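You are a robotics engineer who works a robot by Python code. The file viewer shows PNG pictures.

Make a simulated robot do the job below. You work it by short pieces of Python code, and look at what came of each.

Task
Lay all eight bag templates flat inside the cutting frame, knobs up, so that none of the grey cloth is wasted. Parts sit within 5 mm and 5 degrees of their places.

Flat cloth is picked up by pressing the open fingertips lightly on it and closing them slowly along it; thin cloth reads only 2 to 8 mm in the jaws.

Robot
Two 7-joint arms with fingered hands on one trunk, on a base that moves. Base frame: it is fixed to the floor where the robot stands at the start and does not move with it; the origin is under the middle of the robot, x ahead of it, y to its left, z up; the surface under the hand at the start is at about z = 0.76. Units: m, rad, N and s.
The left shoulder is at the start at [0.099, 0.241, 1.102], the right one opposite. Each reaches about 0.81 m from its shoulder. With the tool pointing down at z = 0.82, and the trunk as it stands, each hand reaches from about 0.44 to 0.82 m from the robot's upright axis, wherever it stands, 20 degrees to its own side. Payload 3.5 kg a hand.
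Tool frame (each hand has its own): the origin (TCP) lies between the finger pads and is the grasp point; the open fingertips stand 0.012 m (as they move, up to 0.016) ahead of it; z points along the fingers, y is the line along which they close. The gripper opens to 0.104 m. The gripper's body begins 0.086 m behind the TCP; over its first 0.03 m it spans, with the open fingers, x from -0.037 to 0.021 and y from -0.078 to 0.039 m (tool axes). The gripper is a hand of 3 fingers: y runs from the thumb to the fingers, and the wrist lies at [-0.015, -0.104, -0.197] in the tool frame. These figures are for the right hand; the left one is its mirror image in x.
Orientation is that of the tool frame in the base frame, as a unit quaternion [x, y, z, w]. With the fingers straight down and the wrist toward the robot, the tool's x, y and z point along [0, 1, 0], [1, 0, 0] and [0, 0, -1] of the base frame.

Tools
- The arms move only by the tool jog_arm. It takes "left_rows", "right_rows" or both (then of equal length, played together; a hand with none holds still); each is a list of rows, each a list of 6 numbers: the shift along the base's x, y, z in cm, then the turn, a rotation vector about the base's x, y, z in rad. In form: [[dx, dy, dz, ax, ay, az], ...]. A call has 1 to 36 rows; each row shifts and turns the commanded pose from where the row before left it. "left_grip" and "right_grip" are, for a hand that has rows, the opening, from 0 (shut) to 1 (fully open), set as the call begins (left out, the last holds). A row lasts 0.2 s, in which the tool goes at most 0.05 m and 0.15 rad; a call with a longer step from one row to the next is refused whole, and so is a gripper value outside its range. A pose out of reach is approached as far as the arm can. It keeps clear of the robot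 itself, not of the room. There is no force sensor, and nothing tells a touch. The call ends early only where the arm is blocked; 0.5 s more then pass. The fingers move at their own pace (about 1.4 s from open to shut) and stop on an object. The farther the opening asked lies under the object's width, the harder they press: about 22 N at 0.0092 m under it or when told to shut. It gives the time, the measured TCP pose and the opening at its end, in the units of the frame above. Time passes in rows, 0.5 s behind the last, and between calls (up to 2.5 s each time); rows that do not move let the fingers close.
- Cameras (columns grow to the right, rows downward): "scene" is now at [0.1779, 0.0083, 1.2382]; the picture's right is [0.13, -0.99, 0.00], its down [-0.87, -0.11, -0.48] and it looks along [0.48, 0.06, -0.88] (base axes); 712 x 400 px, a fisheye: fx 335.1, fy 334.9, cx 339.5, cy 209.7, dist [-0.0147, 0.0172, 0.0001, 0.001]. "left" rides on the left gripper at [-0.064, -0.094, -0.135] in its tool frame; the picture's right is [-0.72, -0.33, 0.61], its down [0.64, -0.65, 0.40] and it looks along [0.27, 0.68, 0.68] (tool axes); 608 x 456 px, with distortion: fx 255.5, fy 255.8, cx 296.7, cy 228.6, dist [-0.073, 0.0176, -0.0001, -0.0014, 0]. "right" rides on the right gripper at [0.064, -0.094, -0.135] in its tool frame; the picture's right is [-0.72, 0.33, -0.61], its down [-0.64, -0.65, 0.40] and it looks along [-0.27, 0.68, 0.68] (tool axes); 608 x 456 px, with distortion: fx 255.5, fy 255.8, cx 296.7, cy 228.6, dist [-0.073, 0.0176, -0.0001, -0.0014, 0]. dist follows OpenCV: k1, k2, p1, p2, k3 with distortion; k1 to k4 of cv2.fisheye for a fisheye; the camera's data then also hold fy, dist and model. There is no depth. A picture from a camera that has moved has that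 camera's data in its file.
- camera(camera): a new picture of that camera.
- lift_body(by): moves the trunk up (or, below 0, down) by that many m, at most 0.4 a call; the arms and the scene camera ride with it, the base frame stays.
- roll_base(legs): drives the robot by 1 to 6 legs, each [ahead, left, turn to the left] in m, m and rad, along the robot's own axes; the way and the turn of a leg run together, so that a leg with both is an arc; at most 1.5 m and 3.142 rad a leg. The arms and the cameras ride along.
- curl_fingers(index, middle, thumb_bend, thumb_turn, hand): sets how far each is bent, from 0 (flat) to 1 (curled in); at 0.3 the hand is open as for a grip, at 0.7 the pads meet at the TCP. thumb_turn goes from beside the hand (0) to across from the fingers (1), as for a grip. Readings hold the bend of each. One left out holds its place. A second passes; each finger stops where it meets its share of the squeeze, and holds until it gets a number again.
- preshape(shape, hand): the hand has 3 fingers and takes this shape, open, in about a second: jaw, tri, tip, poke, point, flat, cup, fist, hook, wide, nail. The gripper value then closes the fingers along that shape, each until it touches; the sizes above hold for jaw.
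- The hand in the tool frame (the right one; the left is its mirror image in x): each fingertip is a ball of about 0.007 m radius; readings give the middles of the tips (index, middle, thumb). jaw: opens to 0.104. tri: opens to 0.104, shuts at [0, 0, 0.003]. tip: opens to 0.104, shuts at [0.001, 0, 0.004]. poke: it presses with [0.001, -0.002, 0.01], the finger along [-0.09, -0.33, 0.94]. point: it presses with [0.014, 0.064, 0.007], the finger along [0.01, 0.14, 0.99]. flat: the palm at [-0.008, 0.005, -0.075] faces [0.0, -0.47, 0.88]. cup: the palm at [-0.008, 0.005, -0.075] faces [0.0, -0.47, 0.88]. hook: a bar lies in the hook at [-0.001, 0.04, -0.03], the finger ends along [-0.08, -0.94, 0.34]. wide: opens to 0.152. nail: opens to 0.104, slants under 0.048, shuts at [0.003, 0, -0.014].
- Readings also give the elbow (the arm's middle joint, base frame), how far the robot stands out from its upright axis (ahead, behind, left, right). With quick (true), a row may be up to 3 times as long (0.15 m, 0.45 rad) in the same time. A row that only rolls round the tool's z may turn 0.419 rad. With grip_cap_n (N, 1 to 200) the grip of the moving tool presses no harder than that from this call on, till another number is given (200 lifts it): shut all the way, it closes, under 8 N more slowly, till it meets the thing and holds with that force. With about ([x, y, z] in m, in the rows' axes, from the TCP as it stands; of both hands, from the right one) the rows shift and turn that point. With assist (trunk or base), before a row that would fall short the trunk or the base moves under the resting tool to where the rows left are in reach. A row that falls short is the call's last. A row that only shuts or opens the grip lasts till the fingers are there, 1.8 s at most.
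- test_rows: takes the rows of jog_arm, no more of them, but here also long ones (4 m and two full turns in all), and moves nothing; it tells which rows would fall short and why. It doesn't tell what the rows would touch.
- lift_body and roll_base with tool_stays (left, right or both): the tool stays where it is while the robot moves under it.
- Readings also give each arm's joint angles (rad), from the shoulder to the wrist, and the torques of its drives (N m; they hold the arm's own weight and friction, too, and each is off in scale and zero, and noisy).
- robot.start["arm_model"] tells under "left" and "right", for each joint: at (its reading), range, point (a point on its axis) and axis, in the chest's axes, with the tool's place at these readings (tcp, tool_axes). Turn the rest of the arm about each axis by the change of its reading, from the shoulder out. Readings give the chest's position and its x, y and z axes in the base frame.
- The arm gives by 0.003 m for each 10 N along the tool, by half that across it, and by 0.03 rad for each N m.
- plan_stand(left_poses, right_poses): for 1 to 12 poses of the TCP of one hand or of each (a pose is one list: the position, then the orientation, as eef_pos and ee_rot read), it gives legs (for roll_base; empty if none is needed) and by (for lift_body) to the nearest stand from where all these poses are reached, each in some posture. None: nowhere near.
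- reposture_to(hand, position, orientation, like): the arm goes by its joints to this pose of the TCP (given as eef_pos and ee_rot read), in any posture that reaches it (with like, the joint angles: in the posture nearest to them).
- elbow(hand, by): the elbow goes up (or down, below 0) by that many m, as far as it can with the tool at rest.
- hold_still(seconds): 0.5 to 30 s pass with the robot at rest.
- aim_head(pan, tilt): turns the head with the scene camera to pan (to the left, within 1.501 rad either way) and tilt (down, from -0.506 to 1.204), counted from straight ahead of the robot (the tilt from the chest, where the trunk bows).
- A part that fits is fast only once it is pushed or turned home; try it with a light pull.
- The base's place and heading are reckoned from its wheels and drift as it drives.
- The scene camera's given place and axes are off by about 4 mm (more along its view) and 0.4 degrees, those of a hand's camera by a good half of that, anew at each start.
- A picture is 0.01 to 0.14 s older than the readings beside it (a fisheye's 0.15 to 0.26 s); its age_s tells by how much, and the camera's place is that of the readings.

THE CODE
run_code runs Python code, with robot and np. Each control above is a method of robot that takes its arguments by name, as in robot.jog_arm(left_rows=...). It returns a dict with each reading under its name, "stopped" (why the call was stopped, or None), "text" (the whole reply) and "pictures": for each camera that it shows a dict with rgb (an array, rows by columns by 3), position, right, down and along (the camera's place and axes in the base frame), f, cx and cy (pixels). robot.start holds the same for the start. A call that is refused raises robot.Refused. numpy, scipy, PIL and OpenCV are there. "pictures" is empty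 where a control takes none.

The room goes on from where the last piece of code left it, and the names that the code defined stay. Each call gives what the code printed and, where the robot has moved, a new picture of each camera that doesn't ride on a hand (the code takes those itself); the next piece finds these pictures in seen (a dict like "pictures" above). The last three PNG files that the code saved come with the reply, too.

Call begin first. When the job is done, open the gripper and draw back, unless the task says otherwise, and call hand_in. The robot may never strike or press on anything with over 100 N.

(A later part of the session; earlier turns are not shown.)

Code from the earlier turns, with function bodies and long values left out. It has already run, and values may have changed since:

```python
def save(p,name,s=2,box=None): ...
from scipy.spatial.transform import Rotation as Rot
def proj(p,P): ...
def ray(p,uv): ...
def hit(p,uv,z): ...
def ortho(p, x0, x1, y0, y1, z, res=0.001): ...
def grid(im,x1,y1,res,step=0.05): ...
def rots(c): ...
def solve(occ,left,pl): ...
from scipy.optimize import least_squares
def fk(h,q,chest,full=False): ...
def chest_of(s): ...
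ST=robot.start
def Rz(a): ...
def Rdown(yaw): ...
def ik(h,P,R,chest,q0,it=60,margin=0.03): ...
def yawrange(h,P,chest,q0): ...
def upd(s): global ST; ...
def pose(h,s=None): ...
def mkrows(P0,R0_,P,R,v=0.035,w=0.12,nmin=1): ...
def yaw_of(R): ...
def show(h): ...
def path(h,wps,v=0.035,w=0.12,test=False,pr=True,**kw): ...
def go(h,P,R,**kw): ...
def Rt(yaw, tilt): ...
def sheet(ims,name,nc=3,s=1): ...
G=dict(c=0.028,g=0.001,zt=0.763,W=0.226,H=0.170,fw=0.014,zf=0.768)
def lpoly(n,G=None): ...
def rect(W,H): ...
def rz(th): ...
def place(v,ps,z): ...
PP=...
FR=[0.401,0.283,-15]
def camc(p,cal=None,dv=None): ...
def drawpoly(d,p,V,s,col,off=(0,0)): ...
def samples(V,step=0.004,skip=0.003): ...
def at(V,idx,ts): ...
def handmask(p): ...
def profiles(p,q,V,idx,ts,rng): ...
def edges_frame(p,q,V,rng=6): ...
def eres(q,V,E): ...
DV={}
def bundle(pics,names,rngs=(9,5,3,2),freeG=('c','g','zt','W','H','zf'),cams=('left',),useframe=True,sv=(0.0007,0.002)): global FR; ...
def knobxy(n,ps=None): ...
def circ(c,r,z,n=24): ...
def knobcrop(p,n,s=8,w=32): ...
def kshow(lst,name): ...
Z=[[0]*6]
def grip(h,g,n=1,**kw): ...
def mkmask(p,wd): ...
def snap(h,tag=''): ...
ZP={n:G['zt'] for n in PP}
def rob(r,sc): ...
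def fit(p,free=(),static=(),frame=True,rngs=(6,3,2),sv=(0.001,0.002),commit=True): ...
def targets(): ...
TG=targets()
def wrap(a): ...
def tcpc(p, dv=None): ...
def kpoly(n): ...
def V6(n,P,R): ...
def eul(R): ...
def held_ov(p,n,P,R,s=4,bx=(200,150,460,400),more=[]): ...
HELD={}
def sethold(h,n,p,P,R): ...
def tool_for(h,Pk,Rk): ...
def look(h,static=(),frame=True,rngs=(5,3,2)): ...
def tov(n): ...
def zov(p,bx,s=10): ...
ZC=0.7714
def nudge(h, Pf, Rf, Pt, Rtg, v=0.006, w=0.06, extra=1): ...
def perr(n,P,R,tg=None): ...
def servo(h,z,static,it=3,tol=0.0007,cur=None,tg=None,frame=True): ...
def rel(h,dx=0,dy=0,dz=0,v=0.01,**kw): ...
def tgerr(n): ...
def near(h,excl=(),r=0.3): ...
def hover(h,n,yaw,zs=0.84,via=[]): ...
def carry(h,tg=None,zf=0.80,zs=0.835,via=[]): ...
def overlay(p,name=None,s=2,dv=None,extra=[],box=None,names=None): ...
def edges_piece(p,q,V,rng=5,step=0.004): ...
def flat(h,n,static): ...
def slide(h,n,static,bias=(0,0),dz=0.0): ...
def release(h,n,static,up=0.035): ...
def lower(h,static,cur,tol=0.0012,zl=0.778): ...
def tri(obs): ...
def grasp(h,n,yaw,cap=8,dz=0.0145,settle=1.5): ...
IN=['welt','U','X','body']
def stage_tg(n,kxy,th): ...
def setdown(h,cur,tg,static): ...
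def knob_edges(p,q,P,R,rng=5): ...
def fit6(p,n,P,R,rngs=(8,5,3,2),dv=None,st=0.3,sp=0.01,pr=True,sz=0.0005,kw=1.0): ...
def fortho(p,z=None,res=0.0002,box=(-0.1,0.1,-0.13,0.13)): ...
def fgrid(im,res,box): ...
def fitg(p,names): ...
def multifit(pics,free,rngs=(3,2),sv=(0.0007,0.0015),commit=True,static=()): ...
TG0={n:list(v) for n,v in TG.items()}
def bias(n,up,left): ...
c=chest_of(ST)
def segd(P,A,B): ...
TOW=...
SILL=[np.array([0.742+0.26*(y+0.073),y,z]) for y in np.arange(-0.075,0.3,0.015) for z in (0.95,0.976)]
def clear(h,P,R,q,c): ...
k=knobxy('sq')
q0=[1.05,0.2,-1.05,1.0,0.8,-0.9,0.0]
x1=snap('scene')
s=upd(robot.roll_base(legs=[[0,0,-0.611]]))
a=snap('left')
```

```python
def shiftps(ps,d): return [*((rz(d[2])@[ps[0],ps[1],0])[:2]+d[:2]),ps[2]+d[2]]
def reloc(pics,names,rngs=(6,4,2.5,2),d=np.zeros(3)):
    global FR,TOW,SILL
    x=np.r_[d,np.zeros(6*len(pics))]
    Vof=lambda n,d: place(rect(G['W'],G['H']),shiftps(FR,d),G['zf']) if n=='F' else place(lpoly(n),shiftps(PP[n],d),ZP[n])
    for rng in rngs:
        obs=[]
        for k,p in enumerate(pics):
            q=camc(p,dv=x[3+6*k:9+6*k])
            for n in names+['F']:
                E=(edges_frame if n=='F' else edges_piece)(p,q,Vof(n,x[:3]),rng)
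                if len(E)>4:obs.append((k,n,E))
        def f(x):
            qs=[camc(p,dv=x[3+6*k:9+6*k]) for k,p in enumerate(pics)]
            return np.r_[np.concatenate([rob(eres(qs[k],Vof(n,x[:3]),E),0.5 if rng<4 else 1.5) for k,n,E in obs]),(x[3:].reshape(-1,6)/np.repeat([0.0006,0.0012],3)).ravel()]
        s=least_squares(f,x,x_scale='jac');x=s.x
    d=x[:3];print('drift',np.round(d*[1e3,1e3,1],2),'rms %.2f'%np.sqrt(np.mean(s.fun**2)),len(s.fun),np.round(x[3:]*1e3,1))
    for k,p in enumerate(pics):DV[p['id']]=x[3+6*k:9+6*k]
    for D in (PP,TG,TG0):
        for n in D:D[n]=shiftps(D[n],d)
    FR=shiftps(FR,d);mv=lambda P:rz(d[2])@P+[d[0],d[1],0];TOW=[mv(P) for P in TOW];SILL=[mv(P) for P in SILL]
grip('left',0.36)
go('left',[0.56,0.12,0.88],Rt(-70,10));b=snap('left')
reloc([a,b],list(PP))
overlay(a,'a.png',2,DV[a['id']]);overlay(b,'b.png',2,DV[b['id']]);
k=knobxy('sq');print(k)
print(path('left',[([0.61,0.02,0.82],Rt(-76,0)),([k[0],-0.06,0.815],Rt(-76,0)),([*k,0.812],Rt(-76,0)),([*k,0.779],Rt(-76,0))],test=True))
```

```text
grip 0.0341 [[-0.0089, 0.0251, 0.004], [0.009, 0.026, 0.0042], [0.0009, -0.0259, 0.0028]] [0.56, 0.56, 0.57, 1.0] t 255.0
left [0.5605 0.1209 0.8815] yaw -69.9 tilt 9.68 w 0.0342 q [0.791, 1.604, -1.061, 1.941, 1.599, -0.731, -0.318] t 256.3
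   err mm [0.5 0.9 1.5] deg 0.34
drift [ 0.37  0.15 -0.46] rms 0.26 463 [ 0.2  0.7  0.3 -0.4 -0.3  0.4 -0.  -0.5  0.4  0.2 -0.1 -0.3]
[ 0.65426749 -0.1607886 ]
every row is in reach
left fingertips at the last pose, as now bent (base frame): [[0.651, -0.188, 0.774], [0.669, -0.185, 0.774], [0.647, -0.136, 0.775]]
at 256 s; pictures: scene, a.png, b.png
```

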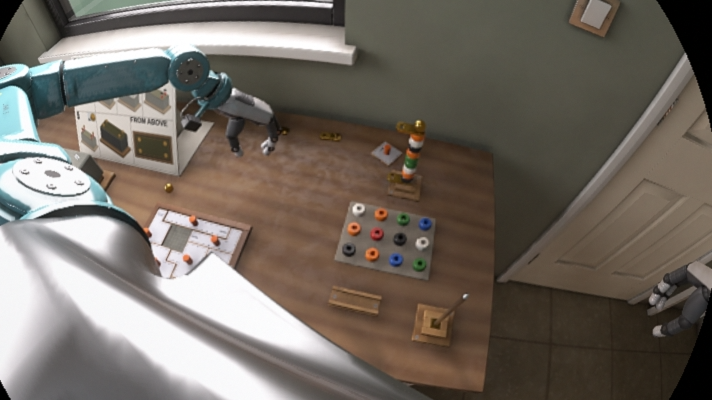

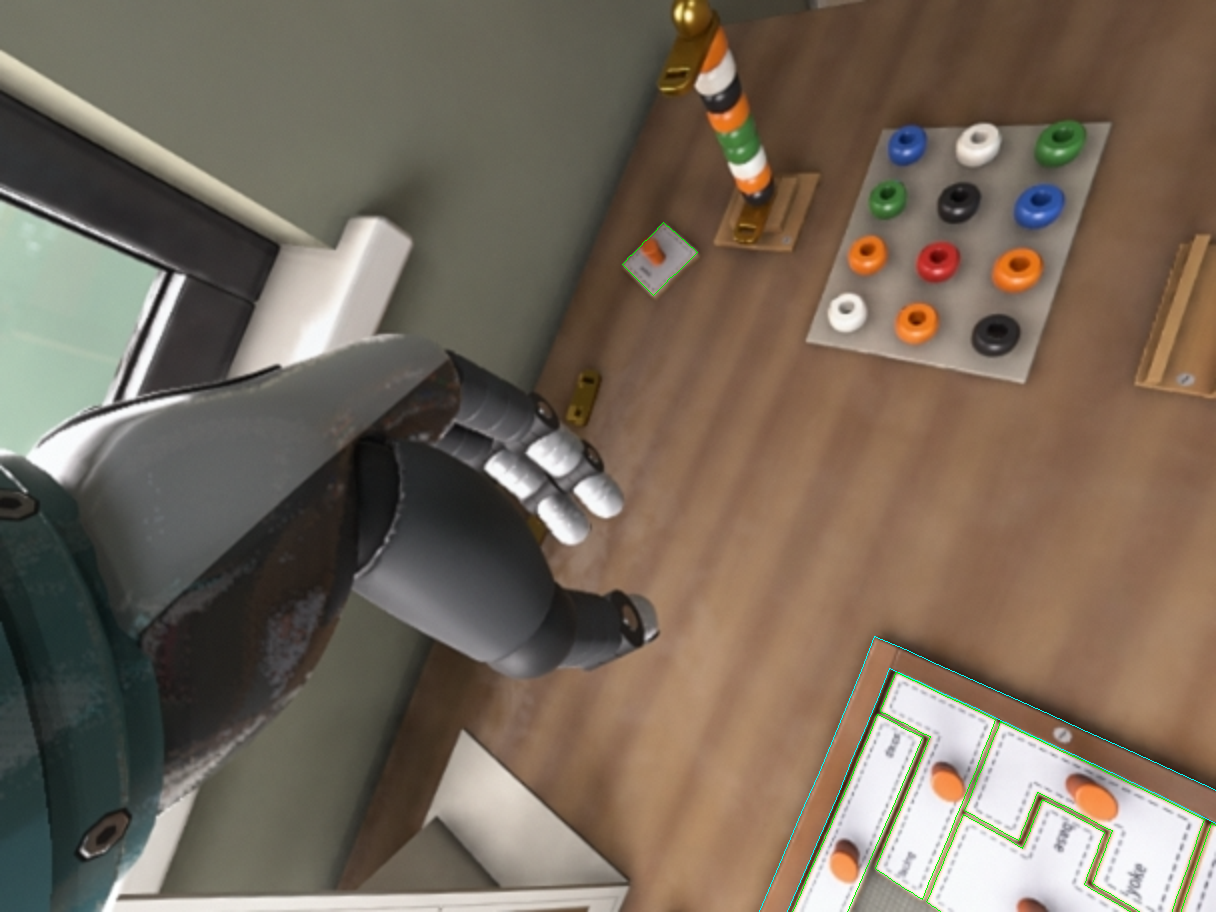

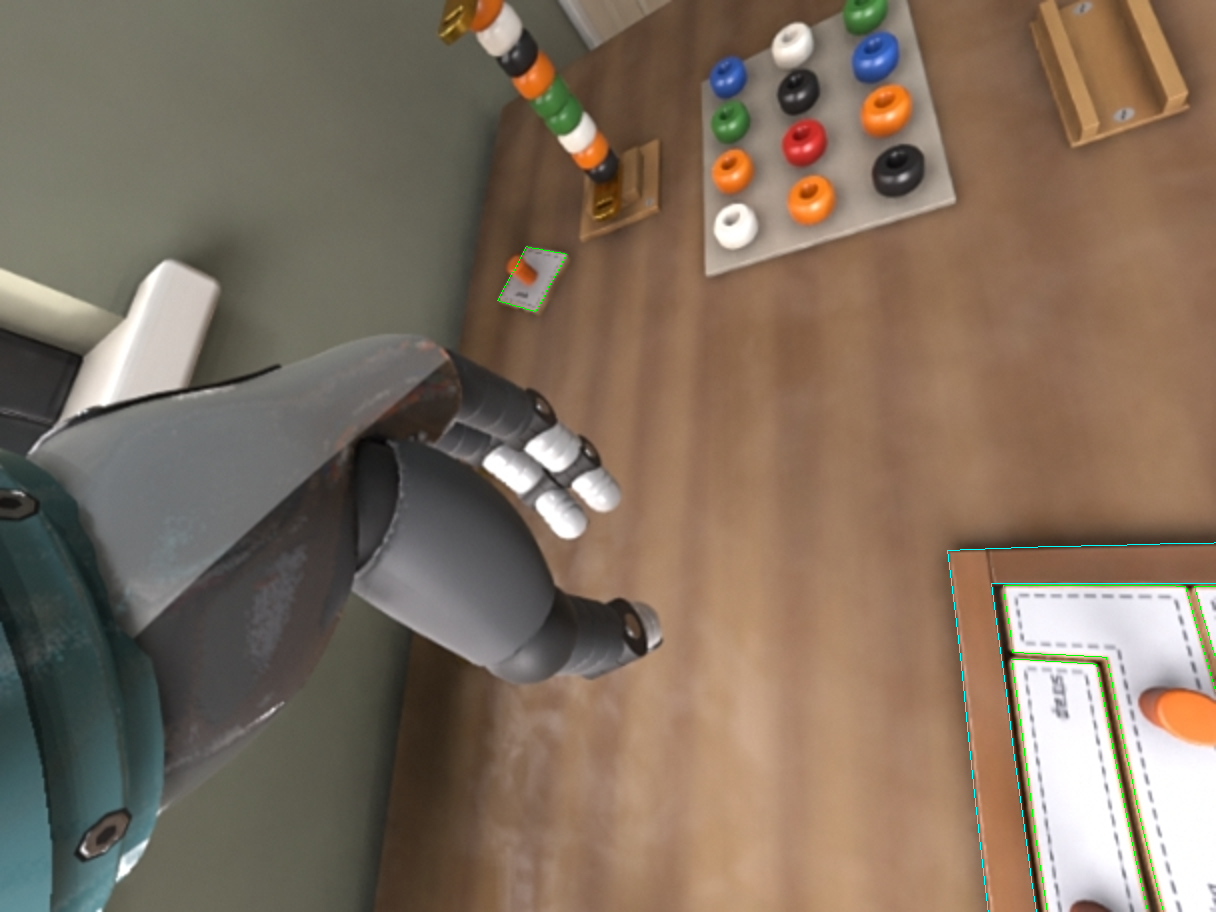

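```python
path('left',[([0.61,0.02,0.82],Rt(-76,0)),([k[0],-0.07,0.815],Rt(-76,0))],v=0.02)
print(clear('left',*pose('left'),ST['left_joint angles'],chest_of(ST)))
a=snap('left');fit(a,['sq'],[],False);overlay(a,'a.png',2,DV[a['id']])
x1=snap('scene');save(x1,'b.png',5,(220,10,480,230))
```

```text
left [ 0.6536 -0.0707  0.8124] yaw -76.0 tilt 0.47 w 0.0342 q [0.998, 0.876, -1.072, 1.246, 1.517, -0.803, -0.567] t 259.4
   err mm [-0.7 -0.7 -2.6] deg 0.47
({'tower': ('palm', np.float64(0.083)), 'sill': ('wrist', np.float64(0.059))}, array([0.643, 0.031, 1.01 ]), array([0.458, 0.23 , 1.076]))
fit {'sq': 42} rms 0.09 dv [ 0.2  0.1  0.2 -0.2  0.2  0.1]
   sq [ 0.6545 -0.1616 45.1661] change mm/deg [ 0.23 -0.82  0.07]
at 259 s; pictures: scene, a.png, b.png
```

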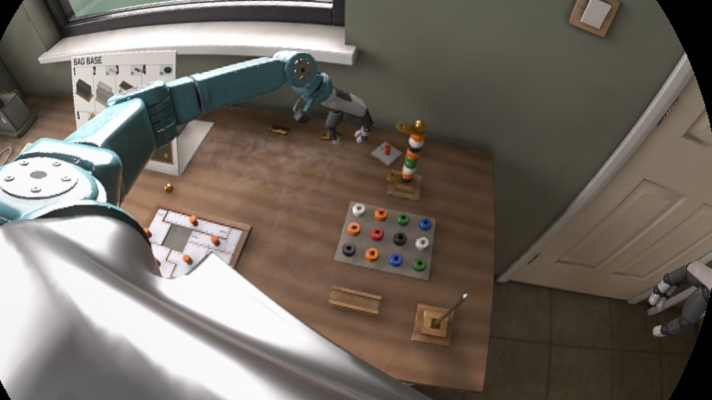

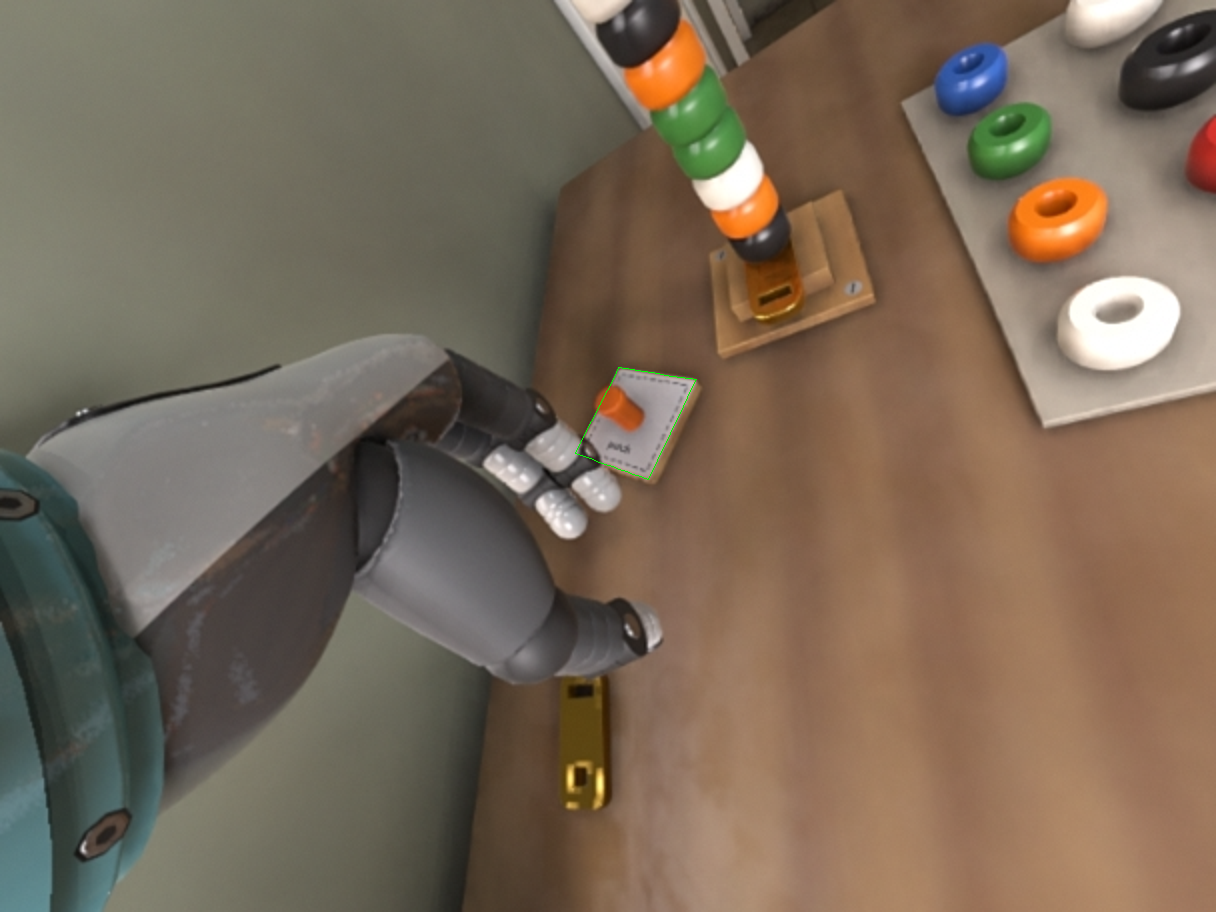

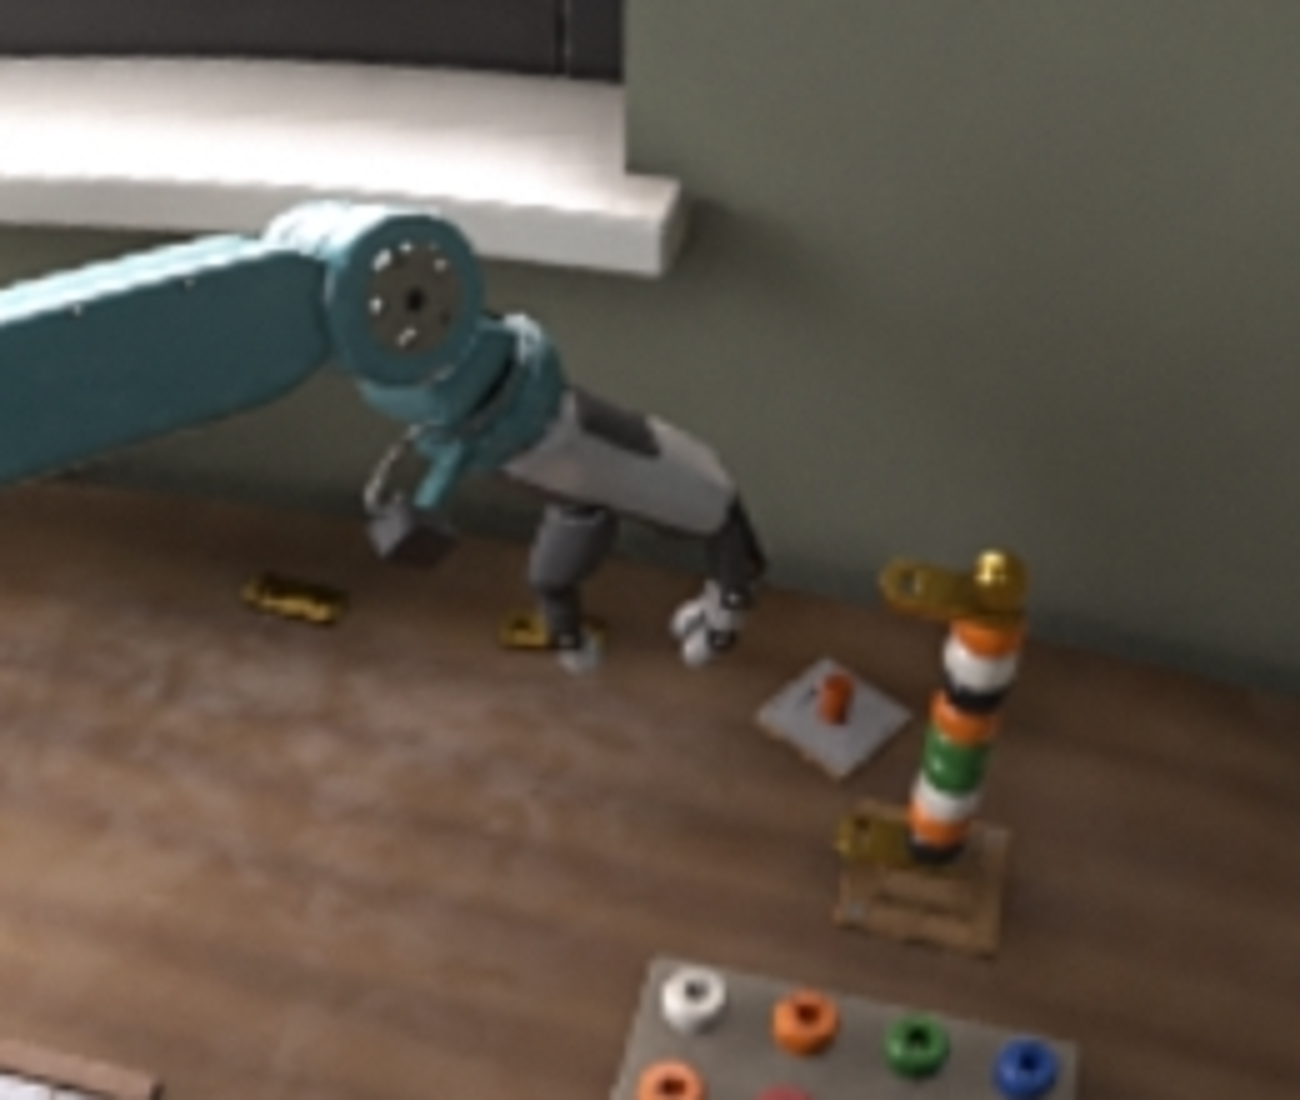

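```python
k=knobxy('sq')
go('left',[*k,0.812],Rt(-76,0),v=0.012)
print(clear('left',*pose('left'),ST['left_joint angles'],chest_of(ST)))
a=snap('left');old=np.array(PP['sq']);fit(a,['sq'],[],False)
x1=snap('scene');save(x1,'b.png',4,(220,10,480,230))
if not ST.get('stopped') and np.linalg.norm(np.array(PP['sq'])[:2]-old[:2])<0.004:
    cur=grasp('left','sq',-76)
    if cur[1] is not None: save(held_ov(cur[0],'sq',*cur[1:],4,(200,150,460,400)),'a.png',1)
```

```text
left [ 0.654  -0.1631  0.8134] yaw -76.1 tilt 0.23 w 0.0342 q [1.107, 0.616, -1.098, 1.028, 1.41, -0.819, -0.51] t 261.3
   err mm [-0.5 -1.5  1.4] deg 0.25
({'tower': ('cam', np.float64(0.036)), 'sill': ('wrist', np.float64(0.041))}, array([ 0.643, -0.059,  1.011]), array([0.465, 0.149, 1.068]))
fit {'sq': 48} rms 0.10 dv [-0.1 -0.1 -0.1  0.1 -0.2  0. ]
   sq [ 0.6535 -0.1621 45.0552] change mm/deg [-1.01 -0.45 -0.11]
Traceback (most recent call last):
  File "code69", line 8, in <module>
    cur=grasp('left','sq',-76)
  File "code39", line 3, in grasp
    R2=Rt(yaw,0);zt=ZP[n];p=PICS[-1];tp,tR=tcpc(p)
                                           ~~~~^^^
  File "code19", line 6, in tcpc
    D=B@A.T;P,R=p['tcp'];return q1['position']+D@(P-q0['position']),D@R
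                ~^^^^^^^
KeyError: 'tcp'
at 261 s; pictures: scene, b.png
```

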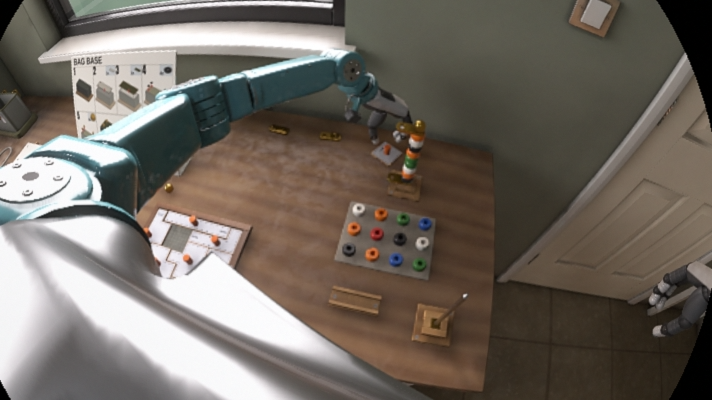

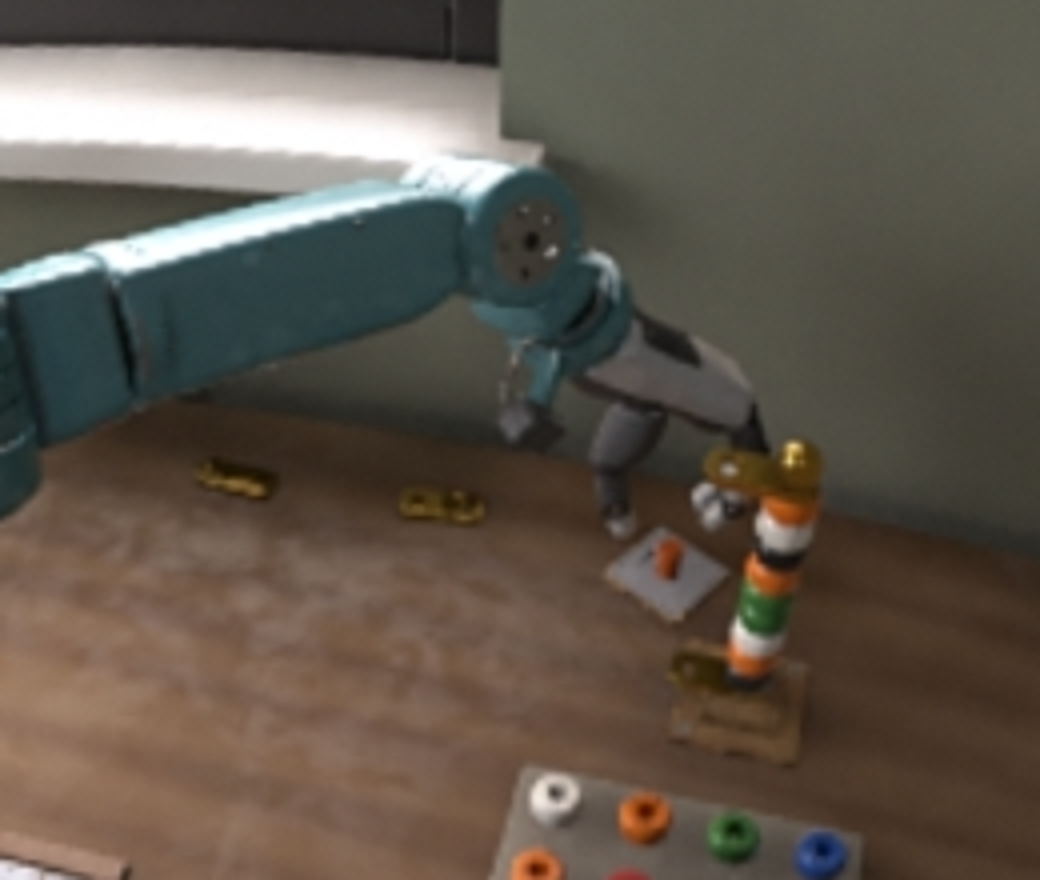

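```python
a=snap('left');fit(a,['sq'],[],False)
cur=grasp('left','sq',-76)
if cur[1] is not None: save(held_ov(cur[0],'sq',*cur[1:],4,(200,150,460,400)),'a.png',1)
```

```text
fit {'sq': 48} rms 0.10 dv [-0.1 -0.1 -0.1  0.1 -0.2  0. ]
   sq [ 0.6535 -0.1621 45.0573] change mm/deg [-0.   -0.01  0.  ]
fit {'sq': 29} rms 0.07 dv [ 0.1  0.1  0.1 -0.   0.1 -0. ]
   sq [ 0.6542 -0.1638 45.0847] change mm/deg [ 0.73 -1.69  0.03]
pre-grasp offset mm [-0.7 -4.3 -0.3]
fit {'sq': 30} rms 0.06 dv [-0. -0. -0.  0. -0. -0.]
   sq [ 0.6531 -0.1624 45.1884] change mm/deg [-0.38 -0.36  0.13]
pre-grasp offset mm [-0.2  1.8 -1.2]
fit {'sq': 28} rms 0.09 dv [-0.1 -0.1 -0.1  0.1 -0.2  0. ]
   sq [ 0.6551 -0.1614 45.3662] change mm/deg [1.64 0.65 0.31]
pre-grasp offset mm [ 1.8  1.3 -0.1]
grip 0.0032 [[-0.009, 0.0086, 0.0045], [0.0084, 0.0062, 0.0044], [0.0002, -0.0156, 0.0036]] [0.68, 0.69, 0.67, 1.0] t 265.0
fit {} rms 0.00 dv [0. 0. 0. 0. 0. 0.]
fit6 sq 55 31 rms 0.29 foot [ 0.6561 -0.1625  0.7864] normal [ 0.033 -0.034  0.999] tilt 2.7 th 46.09
in tool [0.0031 0.0011 0.0148] n [ 0.02   0.04  -0.999] rel yaw 122.08
left [ 0.6529 -0.1622  0.8012] yaw -76.0 tilt 0.23 w 0.0023 q [1.105, 0.602, -1.127, 0.988, 1.45, -0.789, -0.541] t 267.6
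[[-0.0096, 0.007, 0.0053], [0.008, 0.0083, 0.0039], [0.001, -0.0125, 0.003]] Z0 0.014645677147329783
at 268 s; pictures: scene, a.png
```

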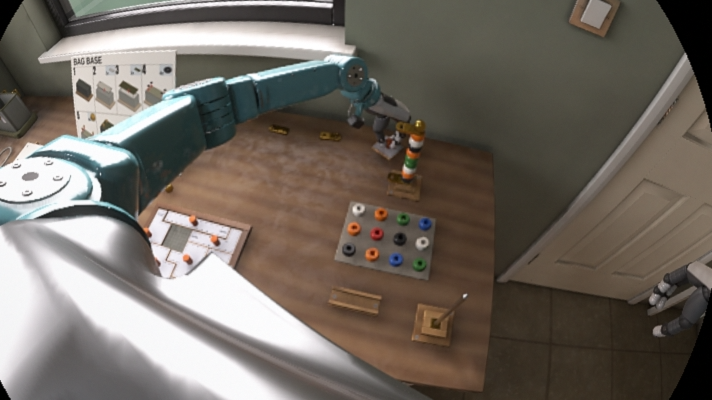

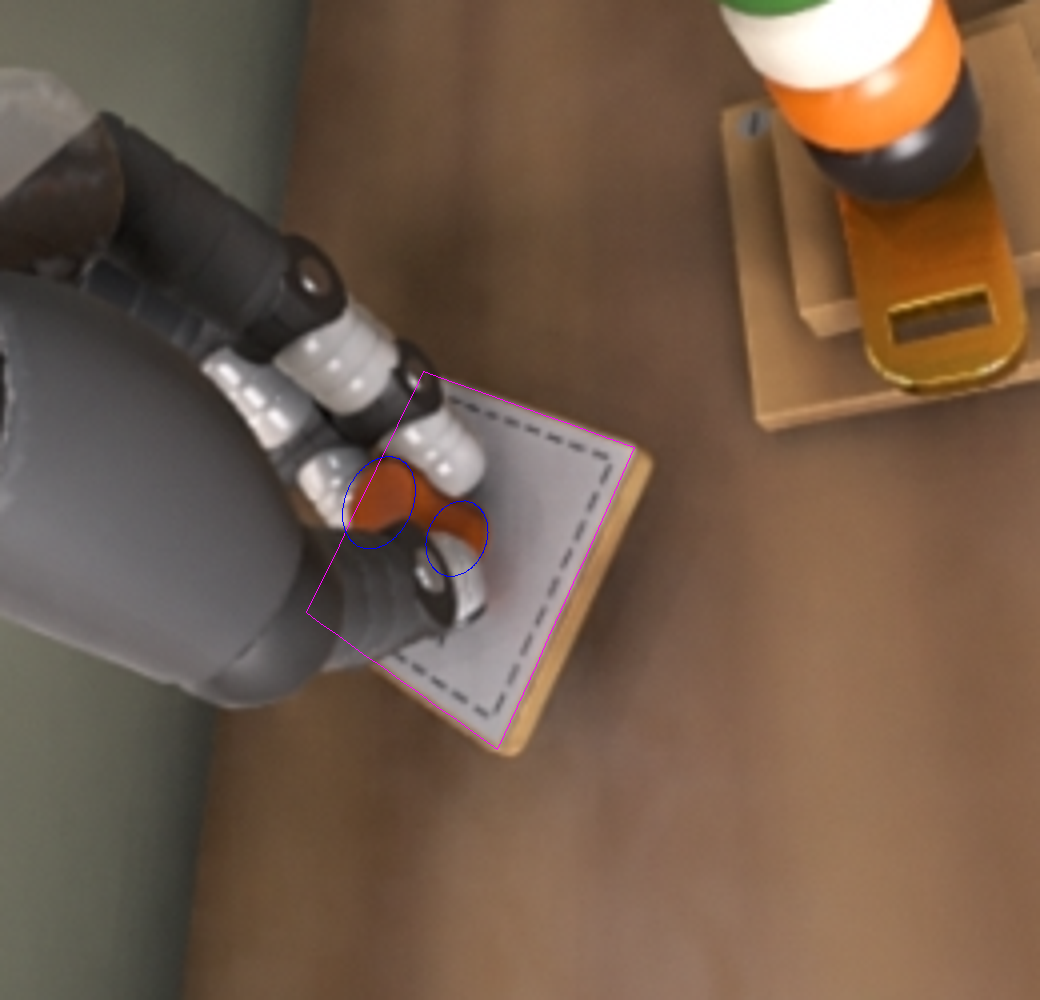

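```python
k=knobxy('sq')
path('left',[([k[0],k[1],0.808],Rt(-76,0)),([k[0],-0.06,0.812],Rt(-76,0)),([0.60,0.03,0.83],Rt(-76,0)),([0.53,0.01,0.87],Rt(-80,0))],v=0.018)
s=upd(robot.roll_base(legs=[[0,0,0.615]]));show('left');print(ST['robot x, y, heading'])
upd(robot.aim_head(pan=0.4,tilt=1.0))
a=snap('left');overlay(a,'a.png',2,names=IN);
```

```text
left [0.5309 0.0096 0.8702] yaw -79.9 tilt 0.36 w 0.0018 q [0.763, 1.384, -1.005, 2.004, 1.422, -0.674, -0.248] t 271.7
   err mm [ 0.9 -0.4  0.2] deg 0.38
left [0.4229 0.3192 0.8708] yaw -43.9 tilt 0.26 w 0.0018 q [0.761, 1.384, -1.005, 2.002, 1.426, -0.674, -0.251] t 273.9
[-0.004, 0.0003, 0.009]
at 275 s; pictures: scene, a.png
```

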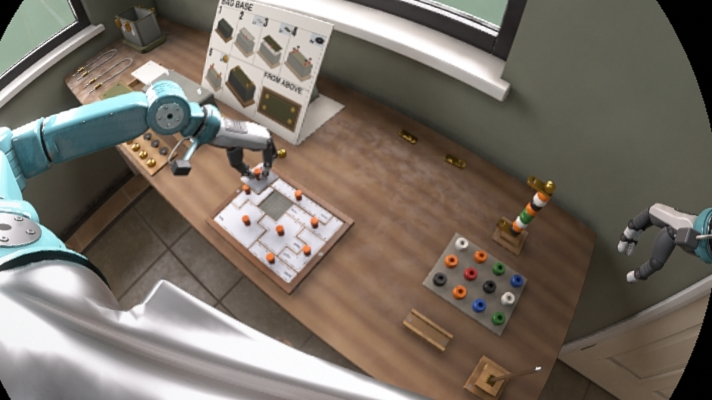

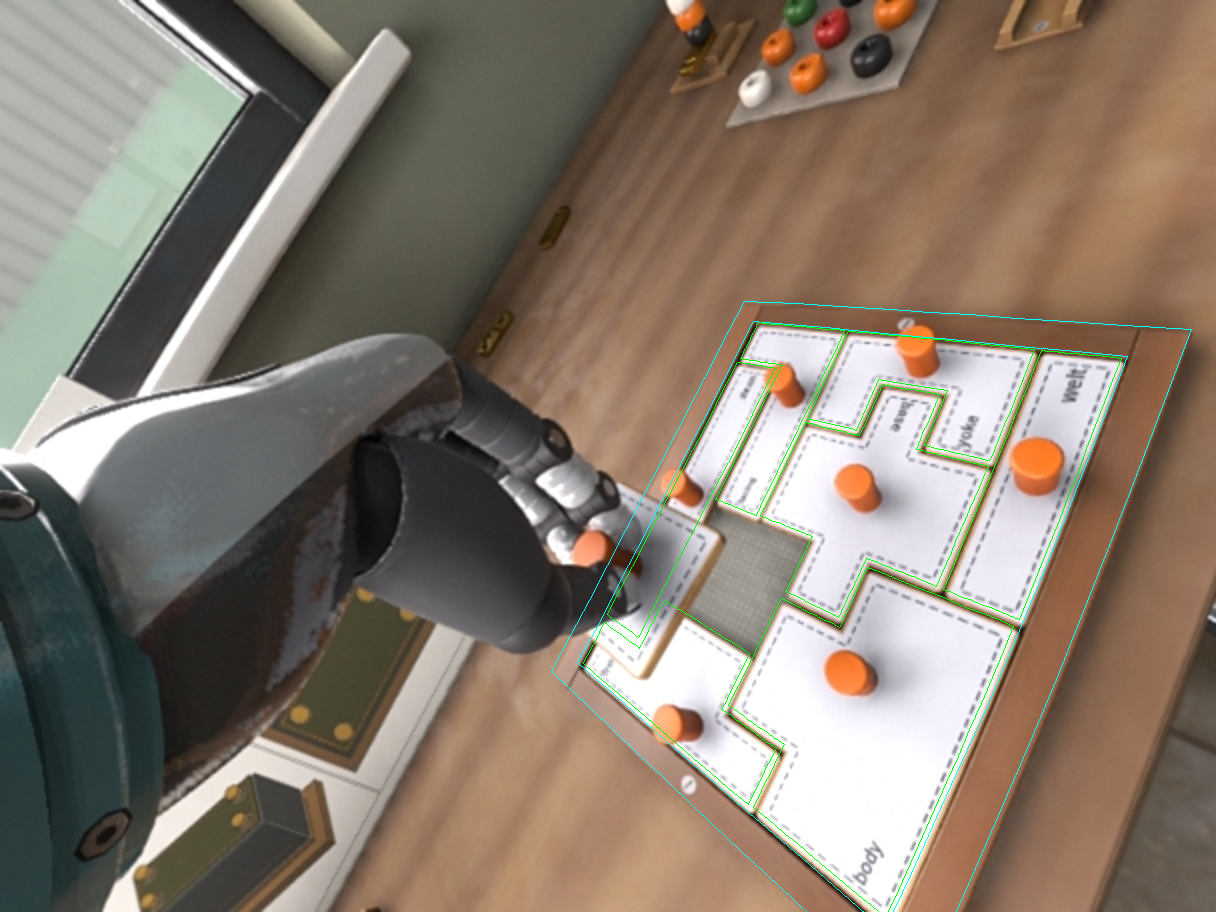

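```python
reloc([a],IN,rngs=(4,3,2,2))
for n in IN: TG[n]=list(TG0[n])
multifit([a],IN)
def fxy(V): return (V[:,:2]-FR[:2])@rz(FR[2])[:2,:2]
for n in ('X','body','L','strap','T'): print(n,np.round(fxy(place(lpoly(n,dict(G,g=0.0007)),PP[n],0))*1e3,1).tolist())
```

```text
drift [ 0.5  -0.12  0.34] rms 0.23 529 [ 0.2  0.1  0.2  0.   0.3 -0.2]
rms 0.21
welt  ERR up -0.85 left -0.73 mm, th 0.00, max corner 0.85 mm, z 0.0..0.0
U  ERR up -1.20 left -0.93 mm, th -0.13, max corner 1.23 mm, z 0.0..0.0
X  ERR up -1.15 left -1.27 mm, th -0.36, max corner 1.53 mm, z 0.0..0.0
body  ERR up -0.69 left -0.69 mm, th 0.40, max corner 1.17 mm, z 0.0..0.0
L  ERR up -1.93 left -1.03 mm, th -0.01, max corner 1.94 mm, z 0.0..0.0
strap  ERR up -1.01 left -1.22 mm, th -0.21, max corner 1.31 mm, z 0.0..0.0
T  ERR up -1.74 left 0.15 mm, th 0.19, max corner 1.78 mm, z 0.0..0.0
X [[-28.8, -84.4], [-2.2, -84.6], [-2.0, -56.6], [25.9, -56.8], [26.2, -2.3], [-1.7, -2.1], [-1.5, 25.8], [-28.1, 26.0], [-28.3, -1.9], [-56.2, -1.8], [-56.5, -56.3], [-28.6, -56.4]]
body [[-84.4, 110.2], [-83.6, -0.2], [-29.1, 0.2], [-29.3, 28.2], [-1.4, 28.3], [-1.8, 82.8], [-29.7, 82.7], [-29.9, 110.6]]
L [[81.3, -112.2], [81.3, -85.7], [53.4, -85.7], [53.4, -1.8], [26.8, -1.8], [26.8, -112.2]]
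strap [[56.0, 82.0], [55.4, -84.3], [82.0, -84.4], [82.6, 81.9]]
T [[81.4, 111.6], [-29.0, 111.3], [-28.9, 84.7], [-0.9, 84.8], [-0.8, 56.9], [53.7, 57.0], [53.6, 85.0], [81.5, 85.1]]
at 275 s; pictures: none, as the robot has not moved
```

```python
TG0['sq'][2]=FR[2]+90;bias('sq',-0.00085,-0.00045)
S_=list(IN)
cur=look('left',S_,rngs=(5,3,2))
if carry('left',zf=0.80,zs=0.84):
    cur=look('left',S_,rngs=(5,3,2));perr('sq',*cur[1:])
    cur=servo('left',0.781,S_,it=3,tol=0.001,cur=cur)
    save(held_ov(cur[0],'sq',*cur[1:],5,(230,190,430,390)),'a.png',1)
```

```text
fit {'welt': 80, 'U': 90, 'X': 109, 'body': 102, 'L': 94, 'strap': 58, 'T': 70, 'F': 74} rms 0.20 dv [ 0.2  0.7  0.4  0.8  0.6 -0.5]
fit6 sq 37 20 rms 0.22 foot [0.4279 0.3216 0.8555] normal [-0.028 -0.004  1.   ] tilt 1.6 th 72.66
in tool [0.0048 0.0023 0.0146] n [-0.02  -0.014 -1.   ] rel yaw 116.63
left [0.426  0.3019 0.8126] yaw -41.3 tilt 1.23 w 0.0033 q [0.696, 1.253, -1.052, 1.918, 1.234, -0.625, -0.124] t 276.3
   err mm [ 1.7  0.8 -2.1] deg 0.32
fit {'welt': 84, 'U': 90, 'X': 110, 'body': 85, 'L': 92, 'strap': 51, 'T': 61, 'F': 75} rms 0.29 dv [-0.7  0.9  0.8  2.7  1.6 -0. ]
fit6 sq 46 20 rms 0.22 foot [0.4299 0.3035 0.7976] normal [-0.001  0.004  1.   ] tilt 0.3 th 74.53
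in tool [0.0032 0.0016 0.0144] n [-0.014 -0.019 -1.   ] rel yaw 115.99
  ERR up 0.92 left 0.67 mm, th -0.79, max corner 1.29 mm, z 26.0..26.4
fit {'welt': 82, 'U': 91, 'X': 110, 'body': 82, 'L': 91, 'strap': 50, 'T': 55, 'F': 74} rms 0.30 dv [-0.5  0.1  0.   1.9 -0.3 -0.4]
fit6 sq 45 20 rms 0.15 foot [0.4286 0.303  0.7828] normal [-0.037  0.011  0.999] tilt 2.2 th 76.22
in tool [0.0037 0.0006 0.0148] n [-0.029 -0.05  -0.998] rel yaw 117.23
  ERR up -0.17 left -0.13 mm, th 0.90, max corner 0.61 mm, z 10.3..12.4
fit {'welt': 84, 'U': 90, 'X': 110, 'body': 82, 'L': 91, 'strap': 49, 'T': 63, 'F': 75} rms 0.31 dv [-0.1  0.3  0.8  1.6  0.2 -0.1]
fit6 sq 56 20 rms 0.22 foot [0.4274 0.3025 0.7804] normal [ 0.084 -0.02   0.996] tilt 5.0 th 75.59
in tool [0.0034 0.0002 0.0142] n [ 0.005  0.024 -1.   ] rel yaw 117.09
  ERR up -1.22 left -0.88 mm, th 0.27, max corner 1.44 mm, z 6.6..11.3
fit {'welt': 80, 'U': 90, 'X': 110, 'body': 80, 'L': 90, 'strap': 50, 'T': 58, 'F': 72} rms 0.31 dv [ 0.1  0.2 -0.1  1.9  0.3 -0.7]
fit6 sq 45 20 rms 0.17 foot [0.4287 0.3025 0.7826] normal [-0.016  0.004  1.   ] tilt 1.0 th 75.44
in tool [0.0035 0.0014 0.0146] n [ 0.004  0.012 -1.   ] rel yaw 117.17
  ERR up 0.01 left -0.58 mm, th 0.12, max corner 0.64 mm, z 10.8..11.7
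at 279 s; pictures: scene, a.png
```

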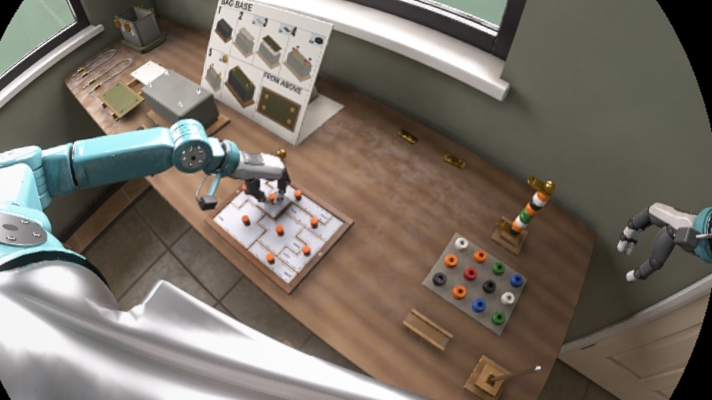

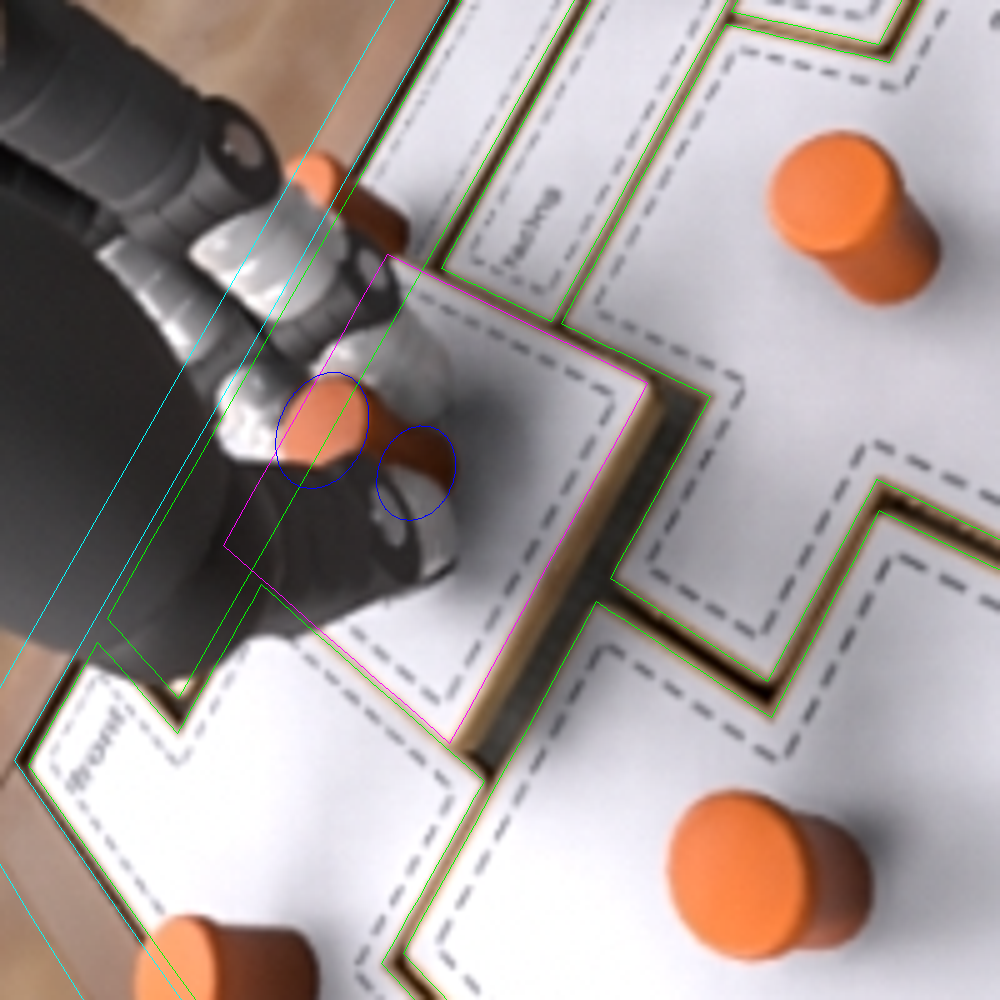

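```python
def tnudge(cur,z,gain=0.8):
    n='sq';d=np.r_[(knobxy(n,TG[n])-cur[1][:2])*gain,z-cur[1][2]]
    dth=np.radians(wrap(TG[n][2]-np.degrees(np.arctan2(cur[2][1,0],cur[2][0,0]))))*0.7
    m=max(1,int(np.ceil(np.linalg.norm(d)/0.0025)))
    upd(robot.jog_arm(left_rows=[list(map(float,np.r_[d*100/m,0,0,dth/m]))]*m+Z))
    c=look('left',S_,rngs=(4,3,2));return c,perr(n,c[1],c[2])
for i in range(4):
    cur,e=tnudge(cur,0.7778)
    if e<0.0009 and cur[1][2]<0.779:break
if e<0.0012:
    cur,e=tnudge(cur,0.7735)
show('left')
overlay(cur[0],'a.png',5,DV[cur[0]['id']],box=(230,190,430,390),names=[]);
```

```text
fit {'welt': 79, 'U': 90, 'X': 110, 'body': 80, 'L': 90, 'strap': 48, 'T': 60, 'F': 75} rms 0.31 dv [-1.1  0.3 -0.4  1.4 -0.1  0.7]
fit6 sq 56 20 rms 0.16 foot [0.4295 0.3031 0.7782] normal [-0.025  0.014  1.   ] tilt 1.6 th 75.18
in tool [0.0022 0.0002 0.0149] n [ 0.007 -0.002 -1.   ] rel yaw 116.96
  ERR up 0.65 left 0.18 mm, th -0.14, max corner 0.73 mm, z 5.9..7.8
fit {'welt': 80, 'U': 90, 'X': 110, 'body': 80, 'L': 90, 'strap': 49, 'T': 62, 'F': 74} rms 0.33 dv [-0.5  2.5 -0.   1.8  0.7  0.6]
fit6 sq 56 20 rms 0.35 foot [0.4294 0.3031 0.7724] normal [0.007 0.006 1.   ] tilt 0.5 th 74.91
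in tool [0.0012 0.0039 0.0141] n [ 0.022  0.027 -0.999] rel yaw 116.71
  ERR up 0.57 left 0.16 mm, th -0.41, max corner 0.77 mm, z 0.6..1.3
left [0.4252 0.3028 0.787 ] yaw -41.7 tilt 1.63 w 0.0033 q [0.632, 1.23, -1.066, 1.876, 1.176, -0.513, -0.141] t 280.3
at 280 s; pictures: scene, a.png
```

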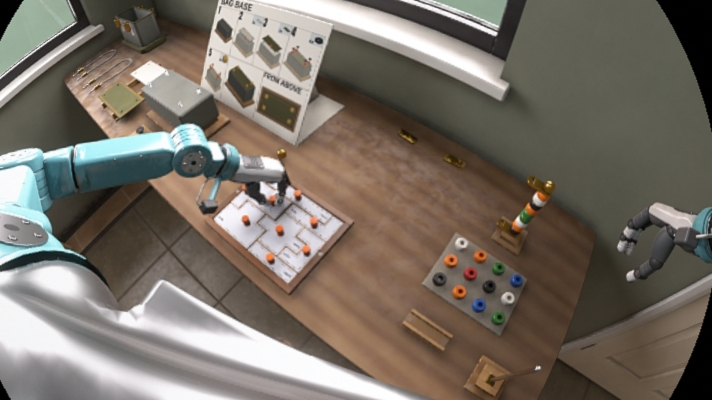

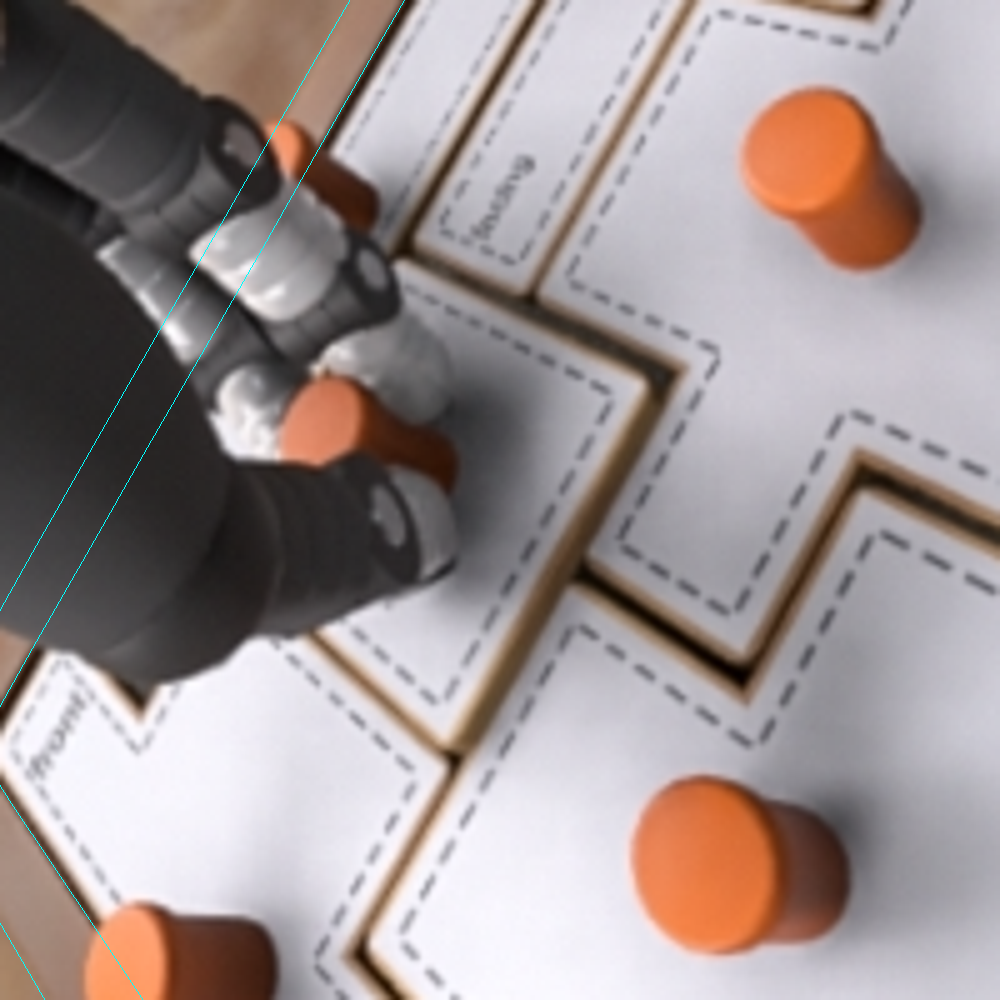

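```python
rel('left',dz=-0.0016);show('left')
PP['sq']=list(TG['sq']);ZP['sq']=ZC;TG['sq']=list(TG0['sq'])
grip('left',0.14);grip('left',0.24);HELD.pop('left',None)
rel('left',dz=0.04)
a=snap('left');IN.append('sq')
go('left',[0.41,0.36,0.89],Rt(-20,20));b=snap('left')
multifit([a,b],IN)
save(fortho(b,None,0.0002),'a.png',1);save(a,'b.png',2.5)
```

```text
left [0.4258 0.3032 0.7869] yaw -41.6 tilt 1.62 w 0.0033 q [0.632, 1.227, -1.068, 1.871, 1.176, -0.511, -0.143] t 280.8
grip 0.0132 [[-0.0097, 0.0147, 0.0051], [0.0088, 0.0151, 0.005], [0.0, -0.0158, 0.0025]] [0.63, 0.64, 0.65, 1.0] t 282.3
grip 0.0236 [[-0.0088, 0.0192, 0.004], [0.0088, 0.0184, 0.0035], [-0.0004, -0.0209, 0.0028]] [0.61, 0.6, 0.61, 1.0] t 283.1
left [0.412  0.3609 0.8916] yaw -20.0 tilt 19.93 w 0.0237 q [0.883, 1.295, -0.935, 1.981, 1.241, -1.218, 0.29] t 286.0
   err mm [2.  0.9 1.6] deg 0.08
rms 0.23
welt  ERR up -0.75 left -0.59 mm, th -0.03, max corner 0.78 mm, z 0.0..0.0
U  ERR up -1.12 left -0.98 mm, th -0.02, max corner 1.12 mm, z 0.0..0.0
X  ERR up -1.31 left -1.36 mm, th -0.11, max corner 1.44 mm, z 0.0..0.0
body  ERR up -0.90 left -0.54 mm, th 0.07, max corner 0.99 mm, z 0.0..0.0
L  ERR up -1.80 left -0.97 mm, th -0.07, max corner 1.84 mm, z 0.0..0.0
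strap  ERR up -0.76 left -1.38 mm, th -0.30, max corner 1.44 mm, z 0.0..0.0
T  ERR up -1.46 left 0.06 mm, th 0.13, max corner 1.49 mm, z 0.0..0.0
sq  ERR up -1.67 left -0.15 mm, th -0.27, max corner 1.79 mm, z 0.0..0.0
at 286 s; pictures: scene, a.png, b.png
```

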